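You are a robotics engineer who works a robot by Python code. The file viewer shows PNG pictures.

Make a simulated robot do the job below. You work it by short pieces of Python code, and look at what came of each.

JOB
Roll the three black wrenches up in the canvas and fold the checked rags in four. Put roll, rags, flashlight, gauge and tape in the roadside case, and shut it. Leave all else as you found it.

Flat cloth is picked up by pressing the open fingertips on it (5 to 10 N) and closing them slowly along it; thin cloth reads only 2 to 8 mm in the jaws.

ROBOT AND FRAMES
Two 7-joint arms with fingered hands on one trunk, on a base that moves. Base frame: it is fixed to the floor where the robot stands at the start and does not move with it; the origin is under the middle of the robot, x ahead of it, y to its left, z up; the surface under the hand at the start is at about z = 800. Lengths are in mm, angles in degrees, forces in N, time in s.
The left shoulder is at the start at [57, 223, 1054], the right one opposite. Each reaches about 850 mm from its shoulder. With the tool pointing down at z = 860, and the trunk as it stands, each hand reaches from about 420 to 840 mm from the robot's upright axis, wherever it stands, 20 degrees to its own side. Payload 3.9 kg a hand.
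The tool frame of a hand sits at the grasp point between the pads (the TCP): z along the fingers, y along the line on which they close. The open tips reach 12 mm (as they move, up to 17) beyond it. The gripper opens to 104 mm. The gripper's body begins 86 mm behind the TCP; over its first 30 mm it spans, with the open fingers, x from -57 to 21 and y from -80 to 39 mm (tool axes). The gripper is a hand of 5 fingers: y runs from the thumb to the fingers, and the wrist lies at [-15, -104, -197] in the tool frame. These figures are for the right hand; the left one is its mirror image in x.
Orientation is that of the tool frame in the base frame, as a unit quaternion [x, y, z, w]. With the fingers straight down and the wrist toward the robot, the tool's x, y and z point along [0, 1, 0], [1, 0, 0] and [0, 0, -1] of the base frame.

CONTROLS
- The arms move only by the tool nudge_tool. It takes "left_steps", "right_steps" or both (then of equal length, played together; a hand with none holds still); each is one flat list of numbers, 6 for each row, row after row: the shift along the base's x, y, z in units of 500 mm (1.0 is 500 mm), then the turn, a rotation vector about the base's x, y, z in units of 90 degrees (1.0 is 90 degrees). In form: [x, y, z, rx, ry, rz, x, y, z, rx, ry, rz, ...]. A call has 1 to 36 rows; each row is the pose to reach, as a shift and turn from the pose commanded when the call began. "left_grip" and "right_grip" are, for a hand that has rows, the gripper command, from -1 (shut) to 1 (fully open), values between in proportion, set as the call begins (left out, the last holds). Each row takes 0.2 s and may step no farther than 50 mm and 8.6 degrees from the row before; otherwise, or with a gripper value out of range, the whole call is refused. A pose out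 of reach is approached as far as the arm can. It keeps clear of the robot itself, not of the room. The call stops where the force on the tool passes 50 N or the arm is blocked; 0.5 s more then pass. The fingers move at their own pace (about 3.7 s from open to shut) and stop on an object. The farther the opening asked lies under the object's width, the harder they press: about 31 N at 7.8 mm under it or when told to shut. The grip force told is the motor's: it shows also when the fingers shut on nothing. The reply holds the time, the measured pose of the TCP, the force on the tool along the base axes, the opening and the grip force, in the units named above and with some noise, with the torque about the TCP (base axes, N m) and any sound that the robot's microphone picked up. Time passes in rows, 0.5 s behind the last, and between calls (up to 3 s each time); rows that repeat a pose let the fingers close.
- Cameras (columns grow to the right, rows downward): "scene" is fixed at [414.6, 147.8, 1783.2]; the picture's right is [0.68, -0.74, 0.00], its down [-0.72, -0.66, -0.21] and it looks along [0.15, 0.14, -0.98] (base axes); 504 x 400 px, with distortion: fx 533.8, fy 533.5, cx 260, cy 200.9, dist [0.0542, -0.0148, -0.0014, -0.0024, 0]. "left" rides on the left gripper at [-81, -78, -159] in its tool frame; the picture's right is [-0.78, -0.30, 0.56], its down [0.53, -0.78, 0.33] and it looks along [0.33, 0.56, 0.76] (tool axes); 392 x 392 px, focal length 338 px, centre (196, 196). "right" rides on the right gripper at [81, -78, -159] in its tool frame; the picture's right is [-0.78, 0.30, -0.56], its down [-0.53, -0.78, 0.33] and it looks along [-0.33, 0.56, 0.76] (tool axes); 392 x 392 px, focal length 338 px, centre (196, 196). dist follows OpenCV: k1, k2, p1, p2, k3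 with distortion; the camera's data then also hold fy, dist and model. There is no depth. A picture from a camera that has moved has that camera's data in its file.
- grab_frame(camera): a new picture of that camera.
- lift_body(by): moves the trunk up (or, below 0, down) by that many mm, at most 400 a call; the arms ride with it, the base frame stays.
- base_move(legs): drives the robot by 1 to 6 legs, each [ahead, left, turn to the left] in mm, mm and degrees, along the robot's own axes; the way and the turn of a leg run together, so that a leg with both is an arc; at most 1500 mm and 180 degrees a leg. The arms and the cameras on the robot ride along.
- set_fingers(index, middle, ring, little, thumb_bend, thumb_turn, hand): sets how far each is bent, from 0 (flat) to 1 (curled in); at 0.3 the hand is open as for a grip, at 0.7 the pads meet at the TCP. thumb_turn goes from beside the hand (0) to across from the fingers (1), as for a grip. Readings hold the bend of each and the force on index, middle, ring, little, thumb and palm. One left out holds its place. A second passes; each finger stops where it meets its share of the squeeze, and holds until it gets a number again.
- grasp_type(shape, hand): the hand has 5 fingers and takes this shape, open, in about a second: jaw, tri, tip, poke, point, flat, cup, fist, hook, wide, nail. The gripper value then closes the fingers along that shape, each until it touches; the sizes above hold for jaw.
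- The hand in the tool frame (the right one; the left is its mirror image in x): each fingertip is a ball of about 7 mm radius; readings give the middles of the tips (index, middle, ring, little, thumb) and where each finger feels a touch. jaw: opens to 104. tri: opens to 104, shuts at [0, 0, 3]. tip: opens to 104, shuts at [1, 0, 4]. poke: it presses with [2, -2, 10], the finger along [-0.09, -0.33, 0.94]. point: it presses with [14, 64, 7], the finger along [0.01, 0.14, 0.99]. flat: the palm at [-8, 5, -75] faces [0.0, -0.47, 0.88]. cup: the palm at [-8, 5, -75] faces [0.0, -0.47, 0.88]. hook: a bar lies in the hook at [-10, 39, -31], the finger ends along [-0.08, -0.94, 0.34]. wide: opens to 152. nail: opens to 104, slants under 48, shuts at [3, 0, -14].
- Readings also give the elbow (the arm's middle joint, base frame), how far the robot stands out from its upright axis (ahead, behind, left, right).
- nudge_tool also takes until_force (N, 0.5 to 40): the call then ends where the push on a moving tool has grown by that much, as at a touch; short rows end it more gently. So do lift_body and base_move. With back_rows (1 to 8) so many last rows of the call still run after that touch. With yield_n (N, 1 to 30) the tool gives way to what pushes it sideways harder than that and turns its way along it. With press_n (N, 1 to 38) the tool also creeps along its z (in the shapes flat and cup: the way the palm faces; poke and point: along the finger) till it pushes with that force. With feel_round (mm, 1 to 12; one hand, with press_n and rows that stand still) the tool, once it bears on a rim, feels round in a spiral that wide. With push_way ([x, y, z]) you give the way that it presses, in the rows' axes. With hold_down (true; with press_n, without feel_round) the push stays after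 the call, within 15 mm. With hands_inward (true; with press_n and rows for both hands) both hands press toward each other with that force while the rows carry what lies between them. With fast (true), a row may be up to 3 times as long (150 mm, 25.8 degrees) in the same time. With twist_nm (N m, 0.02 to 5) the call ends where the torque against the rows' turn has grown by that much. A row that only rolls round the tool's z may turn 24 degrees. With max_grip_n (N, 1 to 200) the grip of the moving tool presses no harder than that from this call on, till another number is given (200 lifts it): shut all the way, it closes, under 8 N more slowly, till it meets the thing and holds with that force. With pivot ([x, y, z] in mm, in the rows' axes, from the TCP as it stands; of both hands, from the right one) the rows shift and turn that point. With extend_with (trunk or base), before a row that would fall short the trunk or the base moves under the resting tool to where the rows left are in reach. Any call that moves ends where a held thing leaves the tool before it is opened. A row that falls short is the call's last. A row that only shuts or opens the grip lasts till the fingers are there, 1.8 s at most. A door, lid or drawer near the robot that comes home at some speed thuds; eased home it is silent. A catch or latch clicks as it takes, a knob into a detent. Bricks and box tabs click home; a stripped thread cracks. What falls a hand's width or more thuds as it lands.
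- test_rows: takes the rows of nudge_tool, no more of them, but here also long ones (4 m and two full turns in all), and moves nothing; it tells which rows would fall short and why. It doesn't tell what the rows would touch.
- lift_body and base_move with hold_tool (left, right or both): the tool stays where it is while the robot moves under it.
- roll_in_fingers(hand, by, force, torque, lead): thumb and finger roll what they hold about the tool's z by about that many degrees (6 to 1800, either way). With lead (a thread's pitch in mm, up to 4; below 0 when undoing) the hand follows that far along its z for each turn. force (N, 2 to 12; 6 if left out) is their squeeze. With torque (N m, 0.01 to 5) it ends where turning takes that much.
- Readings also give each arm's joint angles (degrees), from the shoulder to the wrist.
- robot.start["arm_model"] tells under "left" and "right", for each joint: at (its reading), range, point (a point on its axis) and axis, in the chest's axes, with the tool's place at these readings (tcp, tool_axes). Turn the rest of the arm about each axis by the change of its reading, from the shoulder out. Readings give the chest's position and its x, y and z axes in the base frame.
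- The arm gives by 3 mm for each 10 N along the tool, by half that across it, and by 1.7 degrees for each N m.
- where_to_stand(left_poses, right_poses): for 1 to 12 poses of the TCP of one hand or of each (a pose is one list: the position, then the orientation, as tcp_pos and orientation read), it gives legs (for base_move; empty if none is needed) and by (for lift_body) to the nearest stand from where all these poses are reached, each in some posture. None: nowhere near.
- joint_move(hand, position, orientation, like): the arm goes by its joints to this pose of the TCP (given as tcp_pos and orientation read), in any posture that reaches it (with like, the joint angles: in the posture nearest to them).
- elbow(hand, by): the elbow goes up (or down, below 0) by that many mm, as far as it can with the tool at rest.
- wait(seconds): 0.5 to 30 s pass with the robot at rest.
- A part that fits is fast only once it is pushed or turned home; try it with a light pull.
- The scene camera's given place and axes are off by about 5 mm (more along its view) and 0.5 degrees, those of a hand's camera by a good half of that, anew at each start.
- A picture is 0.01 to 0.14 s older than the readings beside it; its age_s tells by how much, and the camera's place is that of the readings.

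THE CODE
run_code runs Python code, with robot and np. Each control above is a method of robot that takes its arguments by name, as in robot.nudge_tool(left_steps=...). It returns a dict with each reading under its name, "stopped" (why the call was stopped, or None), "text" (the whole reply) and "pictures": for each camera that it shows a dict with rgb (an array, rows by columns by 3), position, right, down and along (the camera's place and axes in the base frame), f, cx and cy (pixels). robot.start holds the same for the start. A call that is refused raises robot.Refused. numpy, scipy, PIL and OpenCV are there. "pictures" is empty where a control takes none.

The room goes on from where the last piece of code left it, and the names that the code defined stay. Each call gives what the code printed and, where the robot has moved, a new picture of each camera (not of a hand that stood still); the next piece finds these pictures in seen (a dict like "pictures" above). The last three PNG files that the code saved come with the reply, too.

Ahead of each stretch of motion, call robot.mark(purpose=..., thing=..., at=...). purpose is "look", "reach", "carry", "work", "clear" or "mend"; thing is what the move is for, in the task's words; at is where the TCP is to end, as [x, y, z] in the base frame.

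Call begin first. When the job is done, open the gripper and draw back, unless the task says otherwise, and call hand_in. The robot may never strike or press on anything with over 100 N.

Request:
begin()

```text
The code runs in /workdir/runs/start0.
time: 0.0
left_tcp_pos: [324.1, 350.9, 1144.3]
left_orientation: [0.707, 0.707, 0.0, 0.0]
left_ft_force: [0.0, 0.0, 0.0]
left_wrist_torque: [0.0, 0.0, 0.0]
left_width: 103.5
left_gripper_force: 0.1
left_shape: jaw
left_bend: [0.3, 0.3, 0.3, 0.3, 0.3, 0.97]
left_finger forces: [0.1, 0.1, 0.1, 0.0, 0.0, 0.1]
left_fingertips: [[-5.8, 57.5, 2.3], [11.0, 58.9, 4.0], [28.2, 60.0, -0.5], [42.6, 56.9, -19.0], [0.1, -58.5, 1.5]]
left_joint angles: [31.0, 110.0, 30.1, 117.8, 113.3, -92.5, 36.1]
left_elbow: [28.0, 527.0, 1173.0]
right_tcp_pos: [525.2, -28.6, 1060.5]
right_orientation: [0.707, 0.707, -0.001, 0.0]
right_ft_force: [0.0, 0.0, 0.0]
right_wrist_torque: [0.0, 0.0, 0.0]
right_width: 103.7
right_gripper_force: 0.1
right_shape: jaw
right_bend: [0.3, 0.3, 0.3, 0.3, 0.3, 0.97]
right_finger forces: [0.0, 0.1, 0.0, 0.0, 0.0, 0.1]
right_fingertips: [[6.6, 57.6, 2.7], [-11.2, 58.2, 3.4], [-27.9, 58.8, -0.1], [-43.6, 56.8, -19.5], [0.3, -59.0, 1.7]]
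right_joint angles: [120.3, 21.5, -79.0, 95.5, -104.4, 96.3, -108.3]
right_elbow: [347.0, -325.0, 1168.9]
trunk travel left (down, up): [-177.0, 214.0]
robot x, y, heading: [-1.4, -0.4, 0.1]
stands out: [600.0, 420.0, 610.0, 390.0]
chest position: [18.2, 1.6, 1059.4]
chest axes: [[0.9865, -0.0002, -0.1638], [0.0, 1.0, -0.0015], [0.1638, 0.0015, 0.9865]]
at 0 s; pictures: scene, right, left
```

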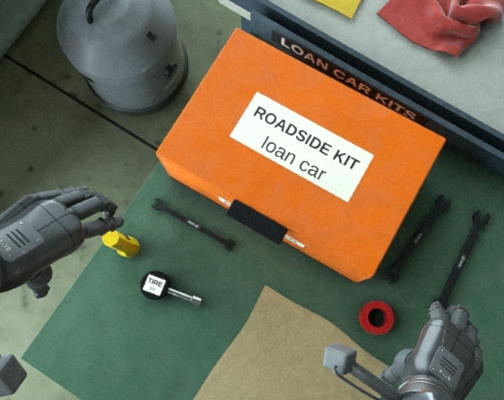

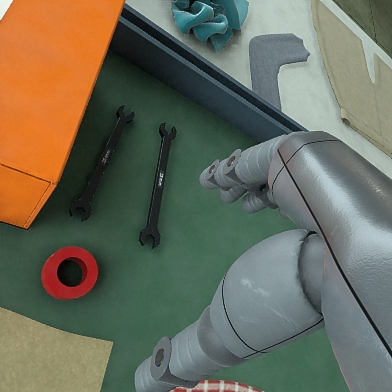

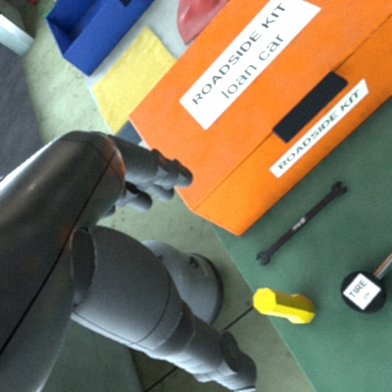

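```python
import numpy as np, cv2, json
from PIL import Image
print(robot.start.keys())
for k,v in robot.start.items():
    if k not in('pictures','text'): print(k, v)
for c,p in robot.start['pictures'].items():
    print(c,{k:v for k,v in p.items() if k!='rgb'})
def up(p,name,s=3,box=None):
    im=p['rgb']
    if box: im=im[box[1]:box[3],box[0]:box[2]]
    Image.fromarray(cv2.resize(im,None,fx=s,fy=s,interpolation=cv2.INTER_CUBIC)).save(name)
P=robot.start['pictures']
up(P['scene'],'a.png');up(P['right'],'b.png');up(P['left'],'c.png')
```

```text
dict_keys(['stopped', 'text', 'time', 'left_tcp_pos', 'left_orientation', 'left_ft_force', 'left_wrist_torque', 'left_width', 'left_gripper_force', 'left_shape', 'left_bend', 'left_finger forces', 'left_fingertips', 'left_joint angles', 'left_elbow', 'right_tcp_pos', 'right_orientation', 'right_ft_force', 'right_wrist_torque', 'right_width', 'right_gripper_force', 'right_shape', 'right_bend', 'right_finger forces', 'right_fingertips', 'right_joint angles', 'right_elbow', 'trunk travel left (down, up)', 'robot x, y, heading', 'stands out', 'chest position', 'chest axes', 'pictures', 'arm_model'])
stopped None
time 0.0
left_tcp_pos [324.1, 350.9, 1144.3]
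left_orientation [0.707, 0.707, 0.0, 0.0]
left_ft_force [0.0, 0.0, 0.0]
left_wrist_torque [0.0, 0.0, 0.0]
left_width 103.5
left_gripper_force 0.1
left_shape jaw
left_bend [0.3, 0.3, 0.3, 0.3, 0.3, 0.97]
left_finger forces [0.1, 0.1, 0.1, 0.0, 0.0, 0.1]
left_fingertips [[-5.8, 57.5, 2.3], [11.0, 58.9, 4.0], [28.2, 60.0, -0.5], [42.6, 56.9, -19.0], [0.1, -58.5, 1.5]]
left_joint angles [31.0, 110.0, 30.1, 117.8, 113.3, -92.5, 36.1]
left_elbow [28.0, 527.0, 1173.0]
right_tcp_pos [525.2, -28.6, 1060.5]
right_orientation [0.707, 0.707, -0.001, 0.0]
right_ft_force [0.0, 0.0, 0.0]
right_wrist_torque [0.0, 0.0, 0.0]
right_width 103.7
right_gripper_force 0.1
right_shape jaw
right_bend [0.3, 0.3, 0.3, 0.3, 0.3, 0.97]
right_finger forces [0.0, 0.1, 0.0, 0.0, 0.0, 0.1]
right_fingertips [[6.6, 57.6, 2.7], [-11.2, 58.2, 3.4], [-27.9, 58.8, -0.1], [-43.6, 56.8, -19.5], [0.3, -59.0, 1.7]]
right_joint angles [120.3, 21.5, -79.0, 95.5, -104.4, 96.3, -108.3]
right_elbow [347.0, -325.0, 1168.9]
trunk travel left (down, up) [-177.0, 214.0]
robot x, y, heading [-1.4, -0.4, 0.1]
stands out [600.0, 420.0, 610.0, 390.0]
chest position [18.2, 1.6, 1059.4]
chest axes [[0.9865, -0.0002, -0.1638], [0.0, 1.0, -0.0015], [0.1638, 0.0015, 0.9865]]
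arm_model {'left': {'at': [30.95, 110.03, 30.06, 117.8, 113.33, -92.52, 36.14], 'range': [[-66.0, 170.0], [-23.0, 147.0], [-147.0, 147.0], [2.0, 144.0], [-164.0, 164.0], [-115.0, 115.0], [-172.0, 172.0]], 'point': [[38.9, 152.0, 0.7], [38.9, 221.5, 0.8], [21.5, 313.8, 29.8], [-9.0, 525.6, 114.5], [43.2, 483.5, 186.9], [151.0, 362.0, 313.1], [190.9, 362.1, 275.2]], 'axis': [[0.0002, -1.0, -0.0015], [0.8571, -0.0005, 0.5151], [0.1767, -0.939, -0.295], [0.8481, 0.2974, -0.4385], [-0.5242, 0.5907, -0.6134], [-0.4063, -0.8065, -0.4295], [-0.7247, -0.0019, 0.6891]], 'slides': [False, False, False, False, False, False, False], 'tcp': [286.4, 347.5, 135.6], 'tool_axes': [[-0.0002, 1.0, 0.0026], [0.9864, -0.0003, 0.1641], [0.1641, 0.0026, -0.9864]]}, 'right': {'at': [120.34, 21.54, -78.97, 95.47, -104.37, 96.26, -108.28], 'range': [[-66.0, 170.0], [-23.0, 147.0], [-147.0, 147.0], [2.0, 144.0], [-164.0, 164.0], [-115.0, 115.0], [-172.0, 172.0]], 'point': [[39.0, -155.1, 0.3], [39.0, -224.6, 0.2], [117.8, -260.8, 46.4], [306.1, -326.8, 161.2], [335.7, -241.1, 200.4], [363.7, -47.1, 262.6], [403.5, -47.0, 224.6]], 'axis': [[0.0002, -1.0, -0.0015], [0.506, 0.0014, -0.8625], [0.8024, -0.3676, 0.4701], [-0.5572, -0.1794, 0.8108], [0.1362, 0.9434, 0.3023], [-0.6553, 0.3147, -0.6867], [0.7237, 0.001, -0.6901]], 'slides': [False, False, False, False, False, False, False], 'tcp': [498.8, -31.8, 85.0], 'tool_axes': [[0.0, 1.0, 0.0015], [0.9867, -0.0003, 0.1627], [0.1627, 0.0015, -0.9867]]}}
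scene {'position': array([ 414.6,  147.8, 1783.2]), 'right': array([ 0.677, -0.736,  0.   ]), 'down': array([-0.7203, -0.6625, -0.2056]), 'along': array([ 0.1514,  0.1392, -0.9786]), 'f': 533.8, 'cx': 260.0, 'cy': 200.9, 'fy': 533.5, 'dist': array([ 0.0542, -0.0148, -0.0014, -0.0024,  0.    ]), 'model': 'radial', 'age_s': 0.035}
right {'position': array([ 448. ,   52.2, 1219.6]), 'right': array([ 0.2986, -0.7749,  0.5571]), 'down': array([-0.7769, -0.5364, -0.3297]), 'along': array([ 0.5543, -0.3344, -0.7622]), 'f': 338.5, 'cx': 196.0, 'cy': 196.0, 'age_s': 0.03}
left {'position': array([ 245.1,  269.4, 1303.6]), 'right': array([-0.2956, -0.7766, -0.5564]), 'down': array([-0.7778,  0.5338, -0.3317]), 'along': array([ 0.5546,  0.3347, -0.7618]), 'f': 338.5, 'cx': 196.0, 'cy': 196.0, 'age_s': 0.03}
at 0 s; pictures: a.png, b.png, c.png
```

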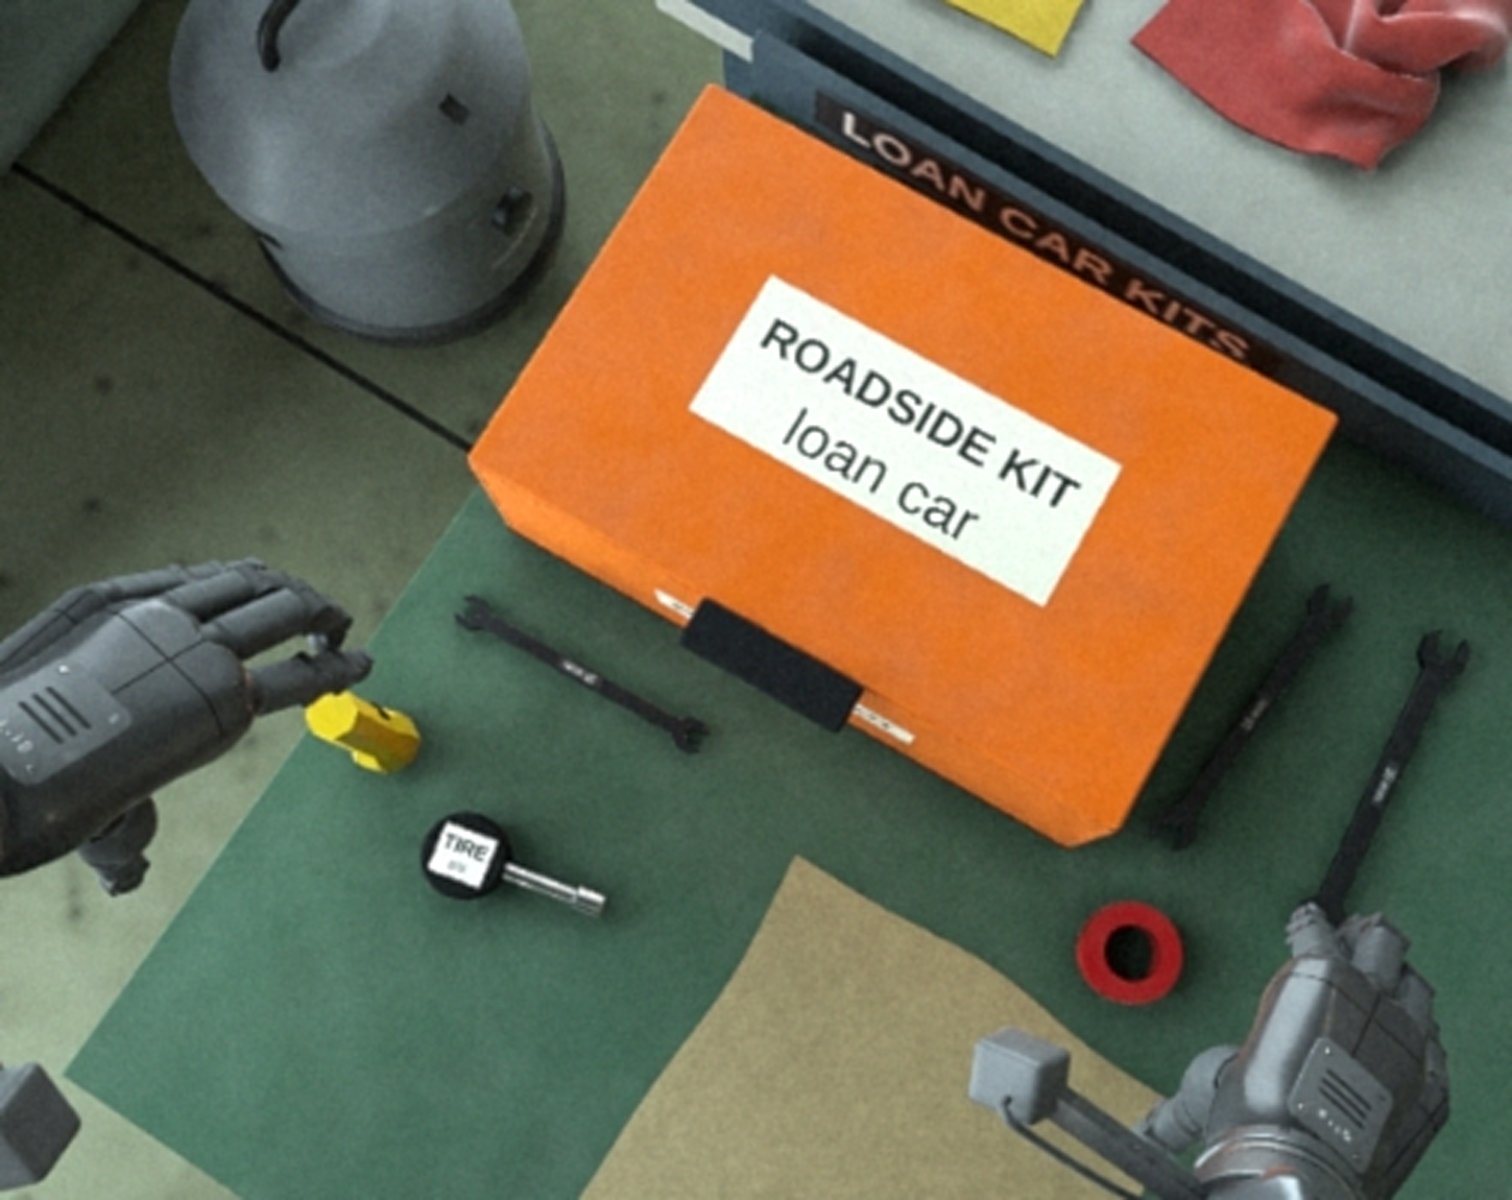

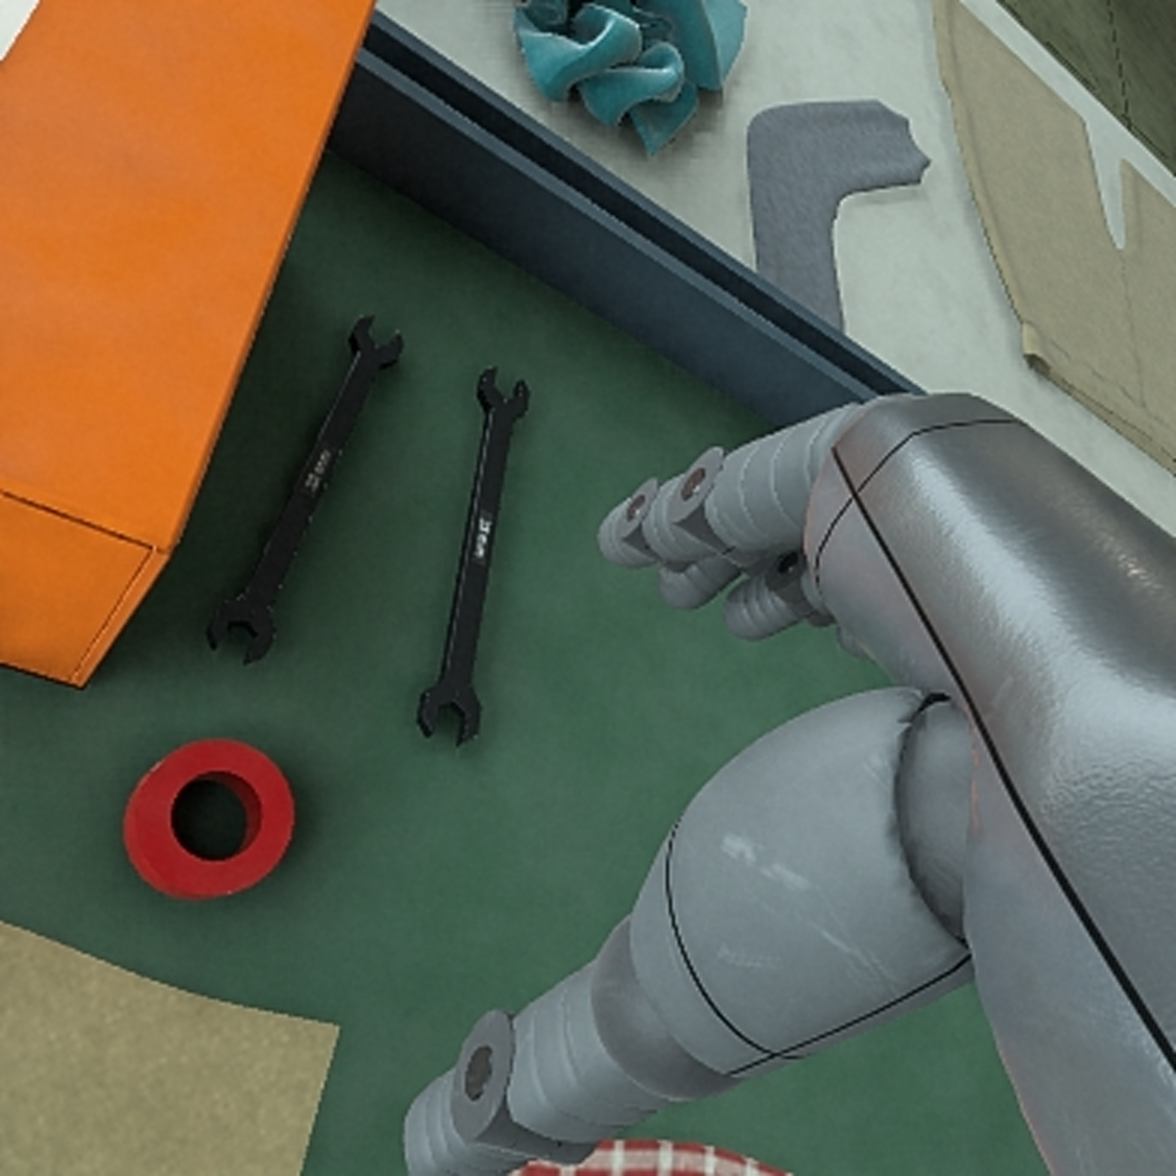

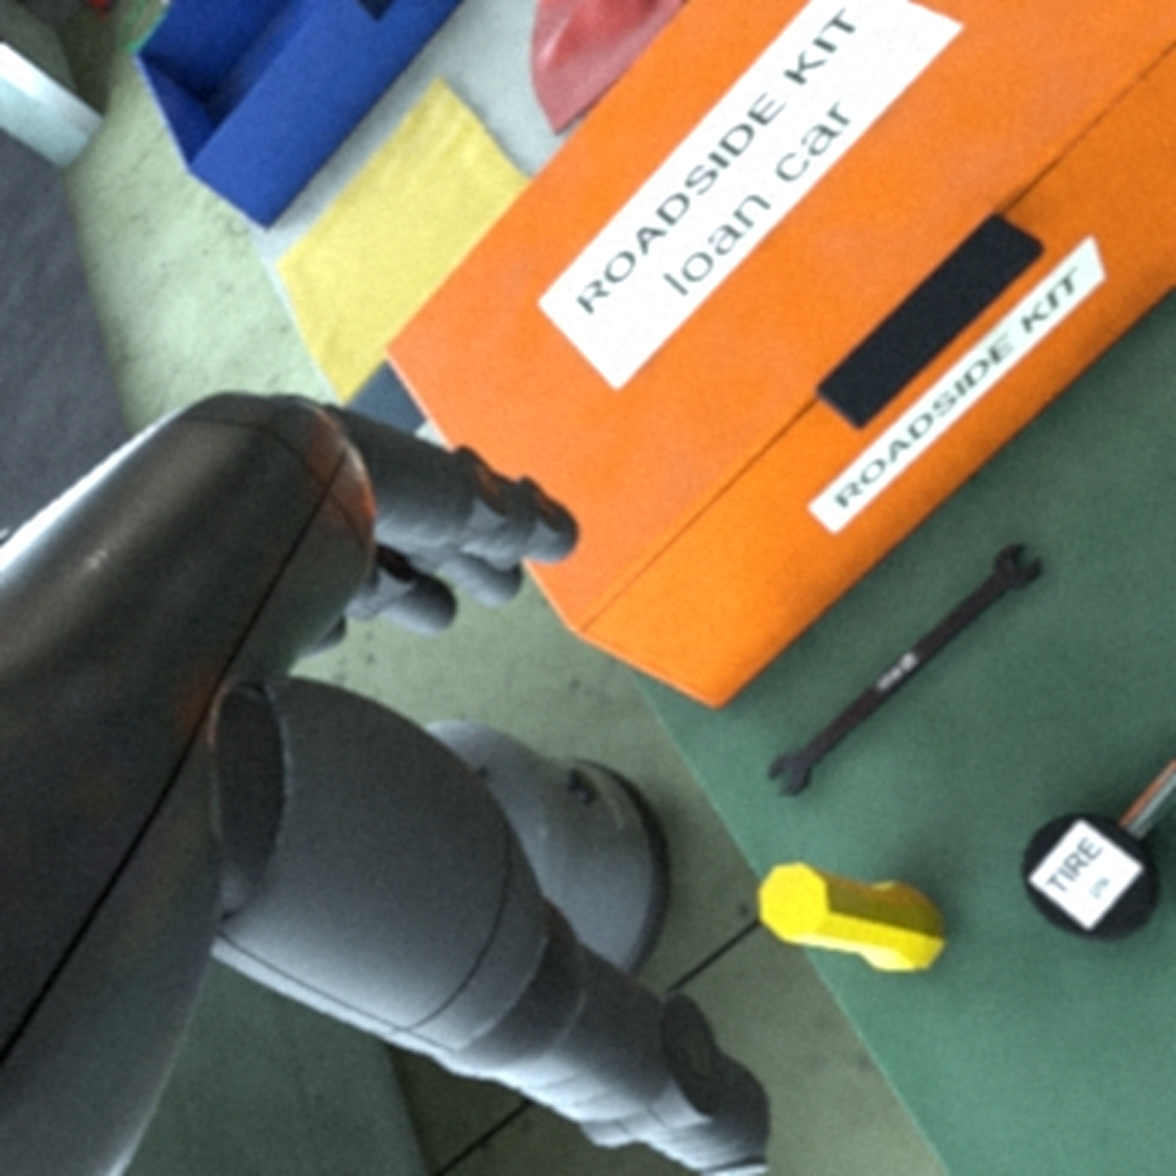

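```python
from scipy.spatial.transform import Rotation as Rot
np.set_printoptions(precision=1,suppress=True,linewidth=160)
def Kof(p): return np.array([[p['f'],0,p['cx']],[0,p.get('fy',p['f']),p['cy']],[0,0,1.]])
def Rof(p): return np.array([p['right'],p['down'],p['along']],float)
def ray(p,u,v):
    d=p.get('dist',None)
    if d is not None:
        x,y=cv2.undistortPoints(np.array([[[u,v]]],float),Kof(p),np.array(d,float))[0,0]
    else: x,y=(u-p['cx'])/p['f'],(v-p['cy'])/p['f']
    r=Rof(p).T@np.array([x,y,1.]); return np.array(p['position'],float), r/np.linalg.norm(r)
def onz(p,u,v,z=800):
    o,r=ray(p,u,v); return o+r*(z-o[2])/r[2]
def proj(p,X):
    X=np.atleast_2d(np.array(X,float)); c=(X-p['position'])@Rof(p).T
    x=c[:,0]/c[:,2]; y=c[:,1]/c[:,2]
    d=p.get('dist',None)
    if d is not None:
        r2=x*x+y*y; k=1+d[0]*r2+d[1]*r2*r2+d[4]*r2**3
        x,y=x*k+2*d[2]*x*y+d[3]*(r2+2*x*x), y*k+d[2]*(r2+2*y*y)+2*d[3]*x*y
    out=np.stack([x*p['f']+p['cx'],y*p.get('fy',p['f'])+p['cy']],1)
    out[c[:,2]<=0]=-1e4
    return out
def tri(*obs):
    A=np.zeros((3,3));b=np.zeros(3);rs=[]
    for p,u,v in obs:
        o,r=ray(p,u,v);M=np.eye(3)-np.outer(r,r);A+=M;b+=M@o;rs.append((o,r))
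    X=np.linalg.solve(A,b)
    return X,[round(float(np.linalg.norm(np.cross(X-o,r))),1) for o,r in rs]
def ortho(p,name=None,z=800,xr=(150,1000),yr=(-600,600),s=1.2,grid=50):
    # picture: up=+x, left=+y
    H=int((xr[1]-xr[0])*s);W=int((yr[1]-yr[0])*s)
    xs=xr[1]-(np.arange(H)+.5)/s; ys=yr[1]-(np.arange(W)+.5)/s
    XX,YY=np.meshgrid(xs,ys,indexing='ij')
    uv=proj(p,np.stack([XX.ravel(),YY.ravel(),np.full(XX.size,z)],1)).astype(np.float32)
    im=cv2.remap(p['rgb'],uv[:,0].reshape(H,W),uv[:,1].reshape(H,W),cv2.INTER_CUBIC)
    if grid:
        ov=im.copy()
        for x in range(int(np.ceil(xr[0]/grid))*grid,xr[1],grid):
            r=int((xr[1]-x)*s);cv2.line(ov,(0,r),(W,r),(255,255,255),1)
        for y in range(int(np.ceil(yr[0]/grid))*grid,yr[1],grid):
            c=int((yr[1]-y)*s);cv2.line(ov,(c,0),(c,H),(255,255,255),1)
        im=cv2.addWeighted(im,.75,ov,.25,0)
        for x in range(int(np.ceil(xr[0]/grid))*grid,xr[1],grid):
            r=int((xr[1]-x)*s);cv2.putText(im,str(x),(2,r-2),0,.45,(255,255,0),1)
        for y in range(int(np.ceil(yr[0]/grid))*grid,yr[1],grid):
            c=int((yr[1]-y)*s);cv2.putText(im,str(y),(c+2,12),0,.45,(0,255,255),1)
    if name: Image.fromarray(im).save(name)
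    return im
S0,R0,L0=P['scene'],P['right'],P['left']
t=lambda *a: tri(*[(p,u/3-.33,v/3-.33) for p,u,v in a])
print('lid FL',t((S0,470,456),(L0,578,634)))
print('lid BL',t((S0,711,85),(L0,386,354)))
print('lid FR',t((S0,1117,830),(R0,172,548)))
print('bot FL',t((S0,510,527),(L0,720,708)))
print('bot FR',t((S0,1067,847),(R0,83,686)))
print('tab FL',t((S0,682,640),(L0,860,428)))
print('tab FR',t((S0,837,733),(L0,1043,247)))
print('tab BL',t((S0,706,598),(L0,818,390)))
print('tab BR',t((S0,866,688),(L0,998,213)))
print('flash top',t((S0,331,717),(L0,793,902)))
print('gauge top',t((S0,463,856),(L0,1087,872)))
print('w1 L',t((S0,475,614),(L0,793,770)))
print('w1 R',t((S0,685,733),(L0,1015,568)))
print('w2 far',t((S0,1327,612),(R0,373,352)))
print('w2 near',t((S0,1180,818),(R0,245,612)))
print('w3 far',t((S0,1441,660),(R0,501,406)))
print('tape top',t((S0,1130,953),(R0,212,815)))
print('label',t((S0,690,408),(L0,618,388)),t((S0,772,276),(L0,539,302)),t((S0,1045,606),(L0,963,24)))
ortho(S0,'a.png',xr=(200,1050),yr=(-400,600));ortho(R0,'b.png',xr=(300,1150),yr=(-700,300));ortho(L0,'c.png',xr=(200,1050),yr=(-100,900))
```

```text
lid FL (array([491.1, 445. , 941.6]), [3.0, 3.0])
lid BL (array([739.3, 498.8, 946.5]), [1.2, 1.2])
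lid FR (array([573.6,  55.9, 952.2]), [2.5, 2.5])
bot FL (array([486.8, 441.4, 808.1]), [3.2, 3.2])
bot FR (array([574. ,  55.2, 805.9]), [3.4, 3.4])
tab FL (array([493.2, 289.3, 949.5]), [2.3, 2.3])
tab FR (array([511.2, 196.2, 955. ]), [1.6, 1.6])
tab BL (array([517.8, 294.9, 954.3]), [2.1, 2.1])
tab BR (array([538.9, 200.3, 954.4]), [2.3, 2.3])
flash top (array([339.9, 398.7, 941.1]), [1.7, 1.7])
gauge top (array([324.9, 313.7, 841.9]), [2.4, 2.4])
w1 L (array([432.3, 416.4, 814.5]), [3.2, 3.2])
w1 R (array([464.8, 270.9, 819.8]), [2.7, 2.7])
w2 far (array([790.3,  31.8, 809.5]), [2.3, 2.3])
w2 near (array([628.9,  19.1, 820.4]), [2.0, 2.0])
w3 far (array([813.3, -38.4, 809. ]), [2.6, 2.6])
tape top (array([544.2,  -5. , 848.4]), [2.0, 2.0])
label (array([589.2, 373.2, 954.1]), [2.2, 2.2]) (array([675.2, 392.2, 954.8]), [1.8, 1.8]) (array([635.1, 160.7, 957. ]), [1.5, 1.5])
at 0 s; pictures: a.png, b.png, c.png
```

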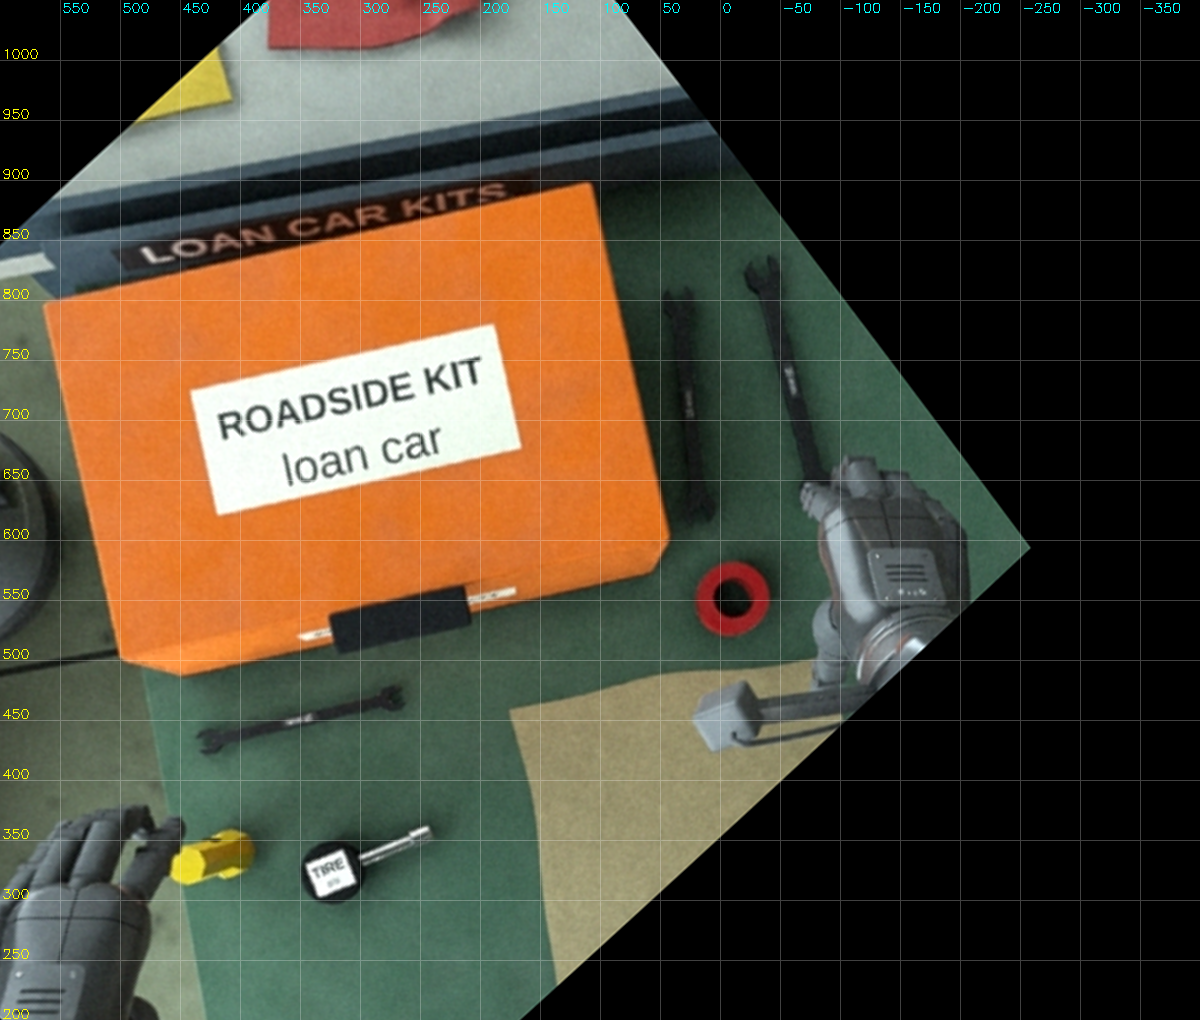

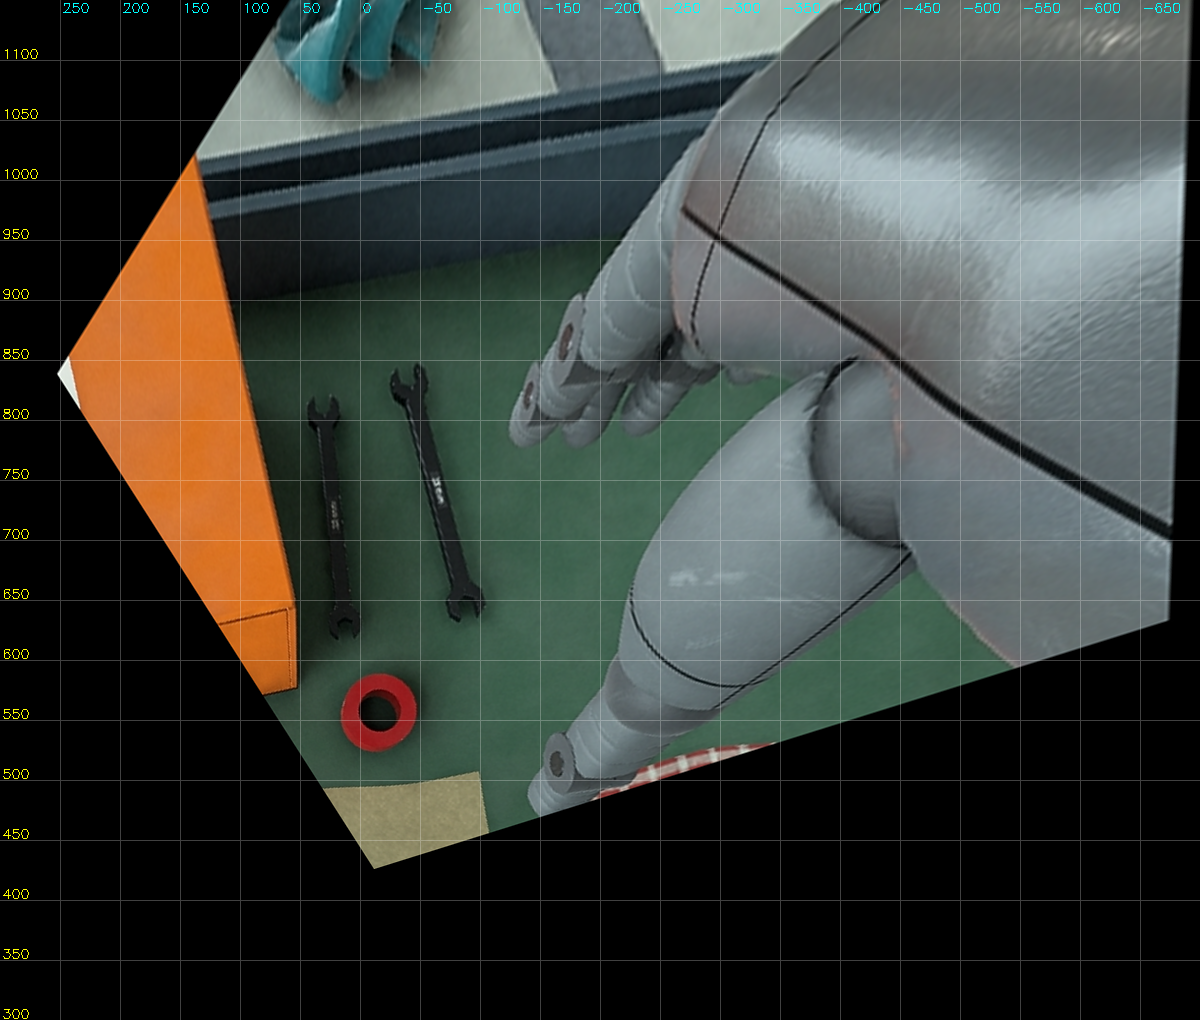

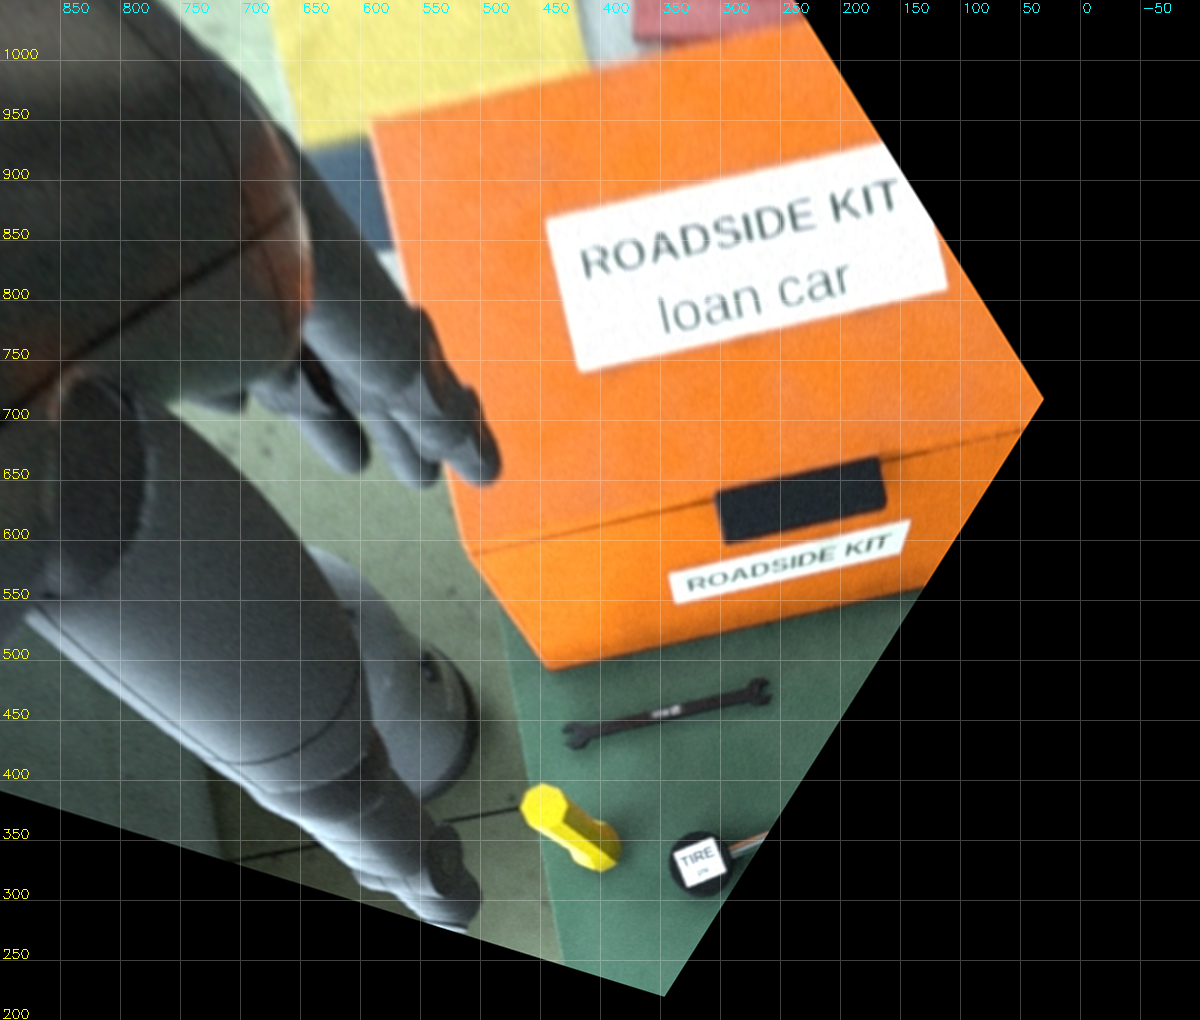

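```python
o3=lambda p,u,v,z=803: onz(p,u/3-.33,v/3-.33,z)
print('corner',o3(S0,64,1075),'near edge',o3(S0,243,1197),'left edge',o3(S0,478,490))
print('canvas',o3(S0,797,856),o3(S0,582,1197),o3(R0,339,1025))
def Rdown(yaw=0,pitch=0,roll=0):
    # yaw about base z; pitch>0: fingers point ahead (along tool y), roll about the tool's y
    R0_=np.array([[0,1,0],[1,0,0],[0,0,-1.]]).T
    return Rot.from_euler('z',yaw,degrees=True)*Rot.from_euler('x',roll,degrees=True)*Rot.from_euler('y',-pitch,degrees=True)*Rot.from_matrix(R0_)
def pose(p,R): return [float(x) for x in p]+[float(x) for x in R.as_quat()]
print(Rdown(0,30).as_matrix())
for nm,kw in {
 'w2w3':dict(right_poses=[pose([715,23,808],Rdown(93)),pose([735,-62,808],Rdown(103))]),
 'w2w3+far':dict(right_poses=[pose([715,23,808],Rdown(93)),pose([735,-62,808],Rdown(103)),pose([420,30,812],Rdown(10))]),
 'w2w3+near':dict(right_poses=[pose([715,23,808],Rdown(93)),pose([735,-62,808],Rdown(103)),pose([300,10,812],Rdown(10))]),
 'w1':dict(left_poses=[pose([450,345,808],Rdown(12)),pose([420,30,812],Rdown(10))]),
 'w1n':dict(left_poses=[pose([450,345,808],Rdown(12)),pose([300,10,812],Rdown(10))]),
 }.items():
    r=robot.where_to_stand(**kw); print(nm,r)
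```

```text
corner [ 78.6 403.5 803. ] near edge [101.5 278.2 803. ] left edge [490.6 478.  803. ]
canvas [458.  174.4 803. ] [231.4 134.6 803. ] [506.9 -97.5 803. ]
[[ 0.   0.9  0.5]
 [ 1.   0.   0. ]
 [ 0.   0.5 -0.9]]
w2w3 {'stopped': None, 'text': 'legs: [[75.0, -75.0, 0.0], [0.0, 0.0, 60.0]]\nby: 100.0', 'legs': [[75.0, -75.0, 0.0], [0.0, 0.0, 60.0]], 'by': 100.0, 'pictures': {}}
w2w3+far {'stopped': None, 'text': 'legs: [[75.0, -75.0, 0.0], [0.0, 0.0, 30.0]]\nby: 0.0', 'legs': [[75.0, -75.0, 0.0], [0.0, 0.0, 30.0]], 'by': 0.0, 'pictures': {}}
w2w3+near {'stopped': None, 'text': 'legs: [[75.0, -150.0, 0.0], [0.0, 0.0, 60.0]]\nby: 100.0', 'legs': [[75.0, -150.0, 0.0], [0.0, 0.0, 60.0]], 'by': 100.0, 'pictures': {}}
w1 {'stopped': None, 'text': 'legs: []\nby: 0.0', 'legs': [], 'by': 0.0, 'pictures': {}}
w1n {'stopped': None, 'text': 'legs: []\nby: 0.0', 'legs': [], 'by': 0.0, 'pictures': {}}
at 0 s; pictures: scene
```

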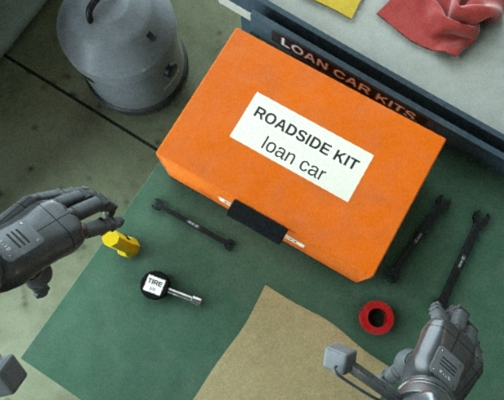

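```python
import time
from scipy.optimize import least_squares
from scipy.spatial.transform import Slerp
from scipy.interpolate import PchipInterpolator
AM=robot.start['arm_model']
ST=dict(robot.start)
TH=10.3
RT=Rot.from_euler('z',TH,degrees=True)
def T(u,v,z): return RT.apply([u,v,z])
def Ti(p): return RT.inv().apply(p)
def RD(yaw=0,pitch=0,roll=0): return Rdown(yaw+TH,pitch,roll)   # in table axes
def fk(h,q,full=False):
    m=AM[h];R=np.eye(3);t=np.zeros(3);pts=[]
    for i in range(7):
        a=np.array(m['axis'][i]);a=a/np.linalg.norm(a);p=np.array(m['point'][i])
        pts.append(R@p+t)
        Ri=Rot.from_rotvec(a*np.radians(q[i]-m['at'][i])).as_matrix()
        t=t+R@(p-Ri@p);R=R@Ri
    P_=R@np.array(m['tcp'])+t; A=R@np.array(m['tool_axes']).T
    return (P_,A,np.array(pts)) if full else (P_,A)
def chest(st=None): 
    st=st or ST
    return np.array(st['chest position'],float),np.array(st['chest axes'],float).T
def chest_at(u,v,head=0,dz=0):
    c0=np.array(robot.start['chest position'])-[-1.4,-.4,0];A0=np.array(robot.start['chest axes']).T
    Rz=Rot.from_euler('z',TH+head,degrees=True).as_matrix()
    return T(u,v,dz)+Rz@c0,Rz@A0
def ik(h,p,R,q0=None,ch=None,w=0.02):
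    c,A=ch or chest();q0=np.array(q0 if q0 is not None else ST[h+'_joint angles'],float)
    pl=A.T@(np.array(p)-c);Rl=A.T@R.as_matrix();lo,hi=np.array(AM[h]['range']).T
    def f(q):
        P_,B=fk(h,q);return np.r_[P_-pl,Rot.from_matrix(B@Rl.T).as_rotvec()*300,w*(q-q0)]
    s=least_squares(f,np.clip(q0,lo+2.1,hi-2.1),bounds=(lo+2,hi-2));e=f(s.x)
    el=c+A@fk(h,s.x,True)[2][3]
    return s.x,round(np.linalg.norm(e[:3]),1),round(np.degrees(np.linalg.norm(e[3:6])/300),1),el
def cur(h): return np.array(ST[h+'_tcp_pos'],float),Rot.from_quat(ST[h+'_orientation'])
def dense(start,wps,smooth=True,N=60):
    ps=[start[0]]+[np.array(w[0],float) for w in wps];Rs=[start[1]]+[w[1] for w in wps]
    d=[max(np.linalg.norm(ps[i+1]-ps[i])/45,np.degrees((Rs[i+1]*Rs[i].inv()).magnitude())/7.8,1e-3) for i in range(len(wps))]
    return ps,Rs,d
def plan(paths,step=42,ang=7.5,n=None,start=None,hold=0,ease=True):
    # paths: {hand:[(pos,Rot),...]} with the same number of waypoints for both hands
    D={h:dense((start or {}).get(h) or cur(h),w) for h,w in paths.items()}
    d=np.max([D[h][2] for h in D],0);tt=np.r_[0,np.cumsum(d)];s=np.linspace(0,tt[-1],600)
    C={h:(PchipInterpolator(tt,np.array(D[h][0]))(s),Slerp(tt,Rot.concatenate(D[h][1]))(np.clip(s,0,tt[-1]))) for h in D}
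    cost=np.max([np.maximum(np.linalg.norm(np.diff(C[h][0],axis=0),axis=1)/step,np.degrees((C[h][1][1:]*C[h][1][:-1].inv()).magnitude())/ang) for h in D],0)+1e-9
    cs=np.r_[0,np.cumsum(cost)];m=max(int(np.ceil(cs[-1])),1,n or 0)
    lv=list(np.arange(1,m+1)/m*cs[-1])
    if ease and 3<m<34:
        m+=1;w=np.ones(m);w[0]=.6;w[-1]=.4;lv=list(np.cumsum(w)/w.sum()*cs[-1])
    idx=[min(int(np.searchsorted(cs,l-1e-9)),599) for l in lv];idx[-1]=599
    idx+= [599]*hold
    return {h:[(C[h][0][i],C[h][1][i]) for i in idx] for h in D}
def torows(h,poses,start=None):
    p0,R0_=start or cur(h)
    return [float(x) for p,R in poses for x in np.r_[(np.array(p)-p0)/500,(R*R0_.inv()).as_rotvec()/(np.pi/2)]]
def upd(r,show=True):
    global LAST
    LAST=r
    for k,v in r.items():
        if k not in('pictures','text'): ST[k]=v
    if show: rep(r)
    return r
def ypr(R):
    M=(RT.inv()*R).as_matrix()@np.array([[0,1,0],[1,0,0],[0,0,-1.]])
    a=Rot.from_matrix(M).as_euler('ZXY',degrees=True);return np.array([a[0],-a[2],a[1]])
def rep(r=None):
    print('t',ST.get('time'),'stopped:',(r or {}).get('stopped'))
    for h in('left','right'):
        p,R=cur(h)
        print(' ',h[0].upper(),'uvz',Ti(p),'ypr',ypr(R),'F',ST[h+'_ft_force'],'w',ST[h+'_width'],'g',ST[h+'_gripper_force'],'ff',ST[h+'_finger forces'])
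    if r:
        ex=[l for l in r['text'].split('\n') if not any(l.startswith(k) for k in('time','left_','right_','trunk travel','robot x','stands out','chest'))]
        if ex: print('  ',ex)
def test(paths,**kw):
    pl=plan(paths,**kw)
    r=robot.test_rows(**{h+'_steps':torows(h,pl[h]) for h in pl});print(len(list(pl.values())[0]),'rows:',r['text']);return r
def go(paths,grip=None,step=42,ang=7.5,n=None,hold=0,ease=True,show=True,**kw):
    pl=plan(paths,step,ang,n,hold=hold,ease=ease);m=len(list(pl.values())[0])
    for i in range(0,m,36):
        a={h+'_steps':torows(h,pl[h][i:i+36]) for h in pl}
        if grip and i==0:
            for h,g in grip.items(): a[h+'_grip']=float(g)
        r=upd(robot.nudge_tool(**a,**kw),show)
        if r['stopped']: break
    return r
def gw(w,full=104): return float(np.clip(2*w/full-1,-1,1))
print(ypr(RD(20,30,10)))
print('w2',Ti([715,23,0]),'w3',Ti([735,-62,0]))
for roll in (0,10,15,20,25):
    print(roll,Ti(RD(90,0,roll).apply([0,0,1])*10))
for roll in (0,-15,-20,-25):
    print(roll); test({'right':[([715,23,900],Rdown(93,0,roll)),([715,23,810],Rdown(93,0,roll))]})
print('place'); test({'right':[(T(400,-48,900),RD(0,0,-20)),(T(400,-48,812),RD(0,0,-20))]})
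test({'left':[(T(400,-48,1000),RD(0,0,0)),(T(400,-48,812),RD(0,0,0))],'right':[(T(500,-300,1000),RD(0,0,0)),(T(500,-300,1000),RD(0,0,0))]})
```

```text
[20. 30. 10.]
w2 [ 707.6 -105.2    0. ] w3 [ 712.1 -192.4    0. ]
0 [  0.   0. -10.]
10 [-1.7  0.  -9.8]
15 [-2.6  0.  -9.7]
20 [-3.4  0.  -9.4]
25 [-4.2  0.  -9.1]
0
16 rows: right hand would fall short: row 7, 8, 9, 10, 11, 12, 13, 14, 15, 16 (row 7: joint 7 at its end (1 is at the shoulder); short by 22.0 mm and 8.0 degrees; the last pose is in reach with the trunk moved by -150.0 mm; with extend_with the robot looks for a place from which the rows are in reach)
right fingertips at the last pose, as now bent (base frame): [[705.0, 79.0, 808.0], [722.0, 81.0, 807.0], [739.0, 82.0, 811.0], [754.0, 81.0, 830.0], [717.0, -37.0, 809.0]]
-15
16 rows: right hand would fall short: row 7, 8, 9, 10, 11, 12, 13, 14, 15, 16 (row 7: joint 7 at its end (1 is at the shoulder); short by 14.0 mm and 5.0 degrees; the last pose is in reach with the trunk moved by -150.0 mm; with extend_with the robot looks for a place from which the rows are in reach)
right fingertips at the last pose, as now bent (base frame): [[706.0, 80.0, 807.0], [723.0, 81.0, 810.0], [738.0, 82.0, 818.0], [748.0, 81.0, 841.0], [718.0, -37.0, 809.0]]
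-20
16 rows: right hand would fall short: row 7, 8, 9, 10, 11, 12, 13, 14, 15, 16 (row 7: joint 7 at its end (1 is at the shoulder); short by 10.0 mm and 4.0 degrees; another posture of the arm reaches the last pose; with extend_with the robot looks for a place from which the rows are in reach)
right fingertips at the last pose, as now bent (base frame): [[706.0, 80.0, 806.0], [723.0, 81.0, 811.0], [737.0, 82.0, 821.0], [745.0, 81.0, 844.0], [718.0, -37.0, 809.0]]
-25
16 rows: right hand would fall short: row 7, 8, 9, 10, 11, 12, 13, 14, 15, 16 (row 7: joint 7 at its end (1 is at the shoulder); short by 7.0 mm and 2.0 degrees; another posture of the arm reaches the last pose; with extend_with the robot looks for a place from which the rows are in reach)
right fingertips at the last pose, as now bent (base frame): [[707.0, 80.0, 806.0], [723.0, 81.0, 812.0], [736.0, 82.0, 823.0], [742.0, 80.0, 846.0], [718.0, -37.0, 809.0]]
place
9 rows: every row is in reach
right fingertips at the last pose, as now bent (base frame): [[457.0, 38.0, 808.0], [461.0, 22.0, 813.0], [464.0, 8.0, 823.0], [463.0, 0.0, 846.0], [343.0, 12.0, 811.0]]
15 rows: left hand would fall short: row 8, 9, 10, 11, 12, 13, 14, 15 (row 8: joint 2 at its end (1 is at the shoulder); short by 27.0 mm and 1.0 degrees; another posture of the arm reaches the last pose; with extend_with the robot looks for a place from which the rows are in reach)
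left fingertips at the last pose, as now bent (base frame): [[459.0, 28.0, 810.0], [457.0, 45.0, 809.0], [455.0, 61.0, 813.0], [449.0, 76.0, 832.0], [343.0, 13.0, 811.0]]
right fingertips at the last pose, as now bent (base frame): [[601.0, -191.0, 998.0], [605.0, -207.0, 997.0], [608.0, -224.0, 1001.0], [608.0, -239.0, 1020.0], [487.0, -217.0, 999.0]]
at 0 s; pictures: scene
```

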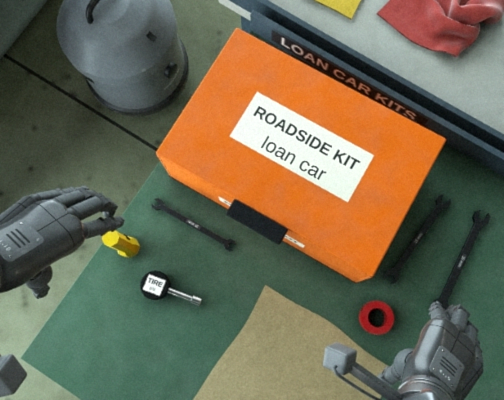

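```python
rng=np.random.default_rng(0)
def margin(h,q):
    lo,hi=np.array(AM[h]['range']).T;return np.minimum(q-lo,hi-q)
def sols(h,p,R,ch=None,n=25):
    lo,hi=np.array(AM[h]['range']).T;out=[]
    for i in range(n):
        q,e,a,el=ik(h,p,R,rng.uniform(lo+10,hi-10),ch,w=0.003)
        if e<1.5 and a<.6: out.append((q,el))
    return out
def show(h,p,R,ch=None,n=25):
    s=sols(h,p,R,ch,n);s.sort(key=lambda x:(np.sign(x[0][5]),x[1][2]))
    for q,el in s: print('   ',q.round(0),'elbow',Ti(el).round(0),'m',margin(h,q).min().round(0))
    if not s: print('   none')
ch=chest_at(0,-30)
t0=time.time()
print('w3');show('right',T(712,-192,810),RD(93,0,-22),ch,14)
print('place');show('right',T(400,-48,812),RD(0,0,-22),ch,14)
ch=chest_at(-100,-48)
print('roll -50');show('right',T(400,-120,820),RD(0,-50,0),ch,14)
print('roll +50');show('right',T(380,-120,825),RD(0,50,0),ch,14)
print(time.time()-t0)
```

```text
w3
    [ 77.  15. -30.  41.  70. -80. -92.] elbow [ 360. -328.  949.] m 35.0
    [ 103.  -13.  119.   41.  -71.  -80. -134.] elbow [ 381. -196. 1067.] m 10.0
    [ 110.   -7.  145.   41.  -96.  -70. -135.] elbow [ 382. -224. 1099.] m 2.0
    [  74.    3.    4.   41. -143.   90.   80.] elbow [ 363. -272.  933.] m 21.0
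    [ 95.  24. -92.  41. -53.  59.  85.] elbow [ 364. -369. 1029.] m 39.0
    [ 95.  24. -93.  41. -52.  59.  84.] elbow [ 364. -369. 1030.] m 39.0
    [ 110.   16. -145.   41.    5.   52.   65.] elbow [ 373. -333. 1097.] m 2.0
place
    [  98.    7.  -99.  118.   55. -113.  100.] elbow [ 385. -274. 1044.] m 2.0
    [ 143.  -17. -133.  118.   85.  -61.  118.] elbow [ 290. -146. 1259.] m 6.0
    [ 111.    4. -110.  118. -115.  100.  -73.] elbow [ 380. -255. 1115.] m 15.0
roll -50
    [  81.   14.  -61.   68.   74. -113.   49.] elbow [ 266. -335.  961.] m 2.0
    [  91.   18.  -80.   68.   90. -102.   51.] elbow [ 273. -352. 1010.] m 13.0
    [ 99.  18. -94.  68. 101. -94.  50.] elbow [ 276. -354. 1048.] m 21.0
    [ 101.   18.  -97.   68.  -76.   92. -130.] elbow [ 276. -353. 1058.] m 23.0
    [ 102.   18. -100.   68.  -74.   91. -131.] elbow [ 276. -352. 1066.] m 24.0
roll +50
    [ 22.  23. -53. 130. -49. -69.  61.] elbow [  37. -386.  757.] m 14.0
    [ -9. -20. -20. 130. -31. -29.   3.] elbow [-118. -153.  757.] m 3.0
    [ -9. -21. -19. 130. -29. -28.   1.] elbow [-119. -147.  760.] m 2.0
    [ -9. -21. -19. 130. -29. -28.   1.] elbow [-119. -147.  760.] m 2.0
    [ -9. -21. -19. 130. -29. -28.   1.] elbow [-119. -147.  760.] m 2.0
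    [ 31.  28. -62. 130. -47. -77.  68.] elbow [  74. -410.  780.] m 14.0
    [ 42.  32. -74. 130. -44. -85.  76.] elbow [ 116. -429.  814.] m 14.0
    [ 42.  32. -74. 130. -44. -85.  76.] elbow [ 117. -429.  814.] m 14.0
    [  82.   29. -115.  130.  -27. -107.  106.] elbow [ 236. -416.  957.] m 8.0
    [  93.   24. -126.  130.  -18. -111.  118.] elbow [ 261. -388. 1006.] m 4.0
    [  98.   20. -131.  130.  -13. -113.  124.] elbow [ 270. -369. 1031.] m 2.0
    [  -1.   -3.  -29.  130.  134.   41. -150.] elbow [ -83. -243.  729.] m 14.0
6.316722393035889
at 0 s; pictures: none, as the robot has not moved
```

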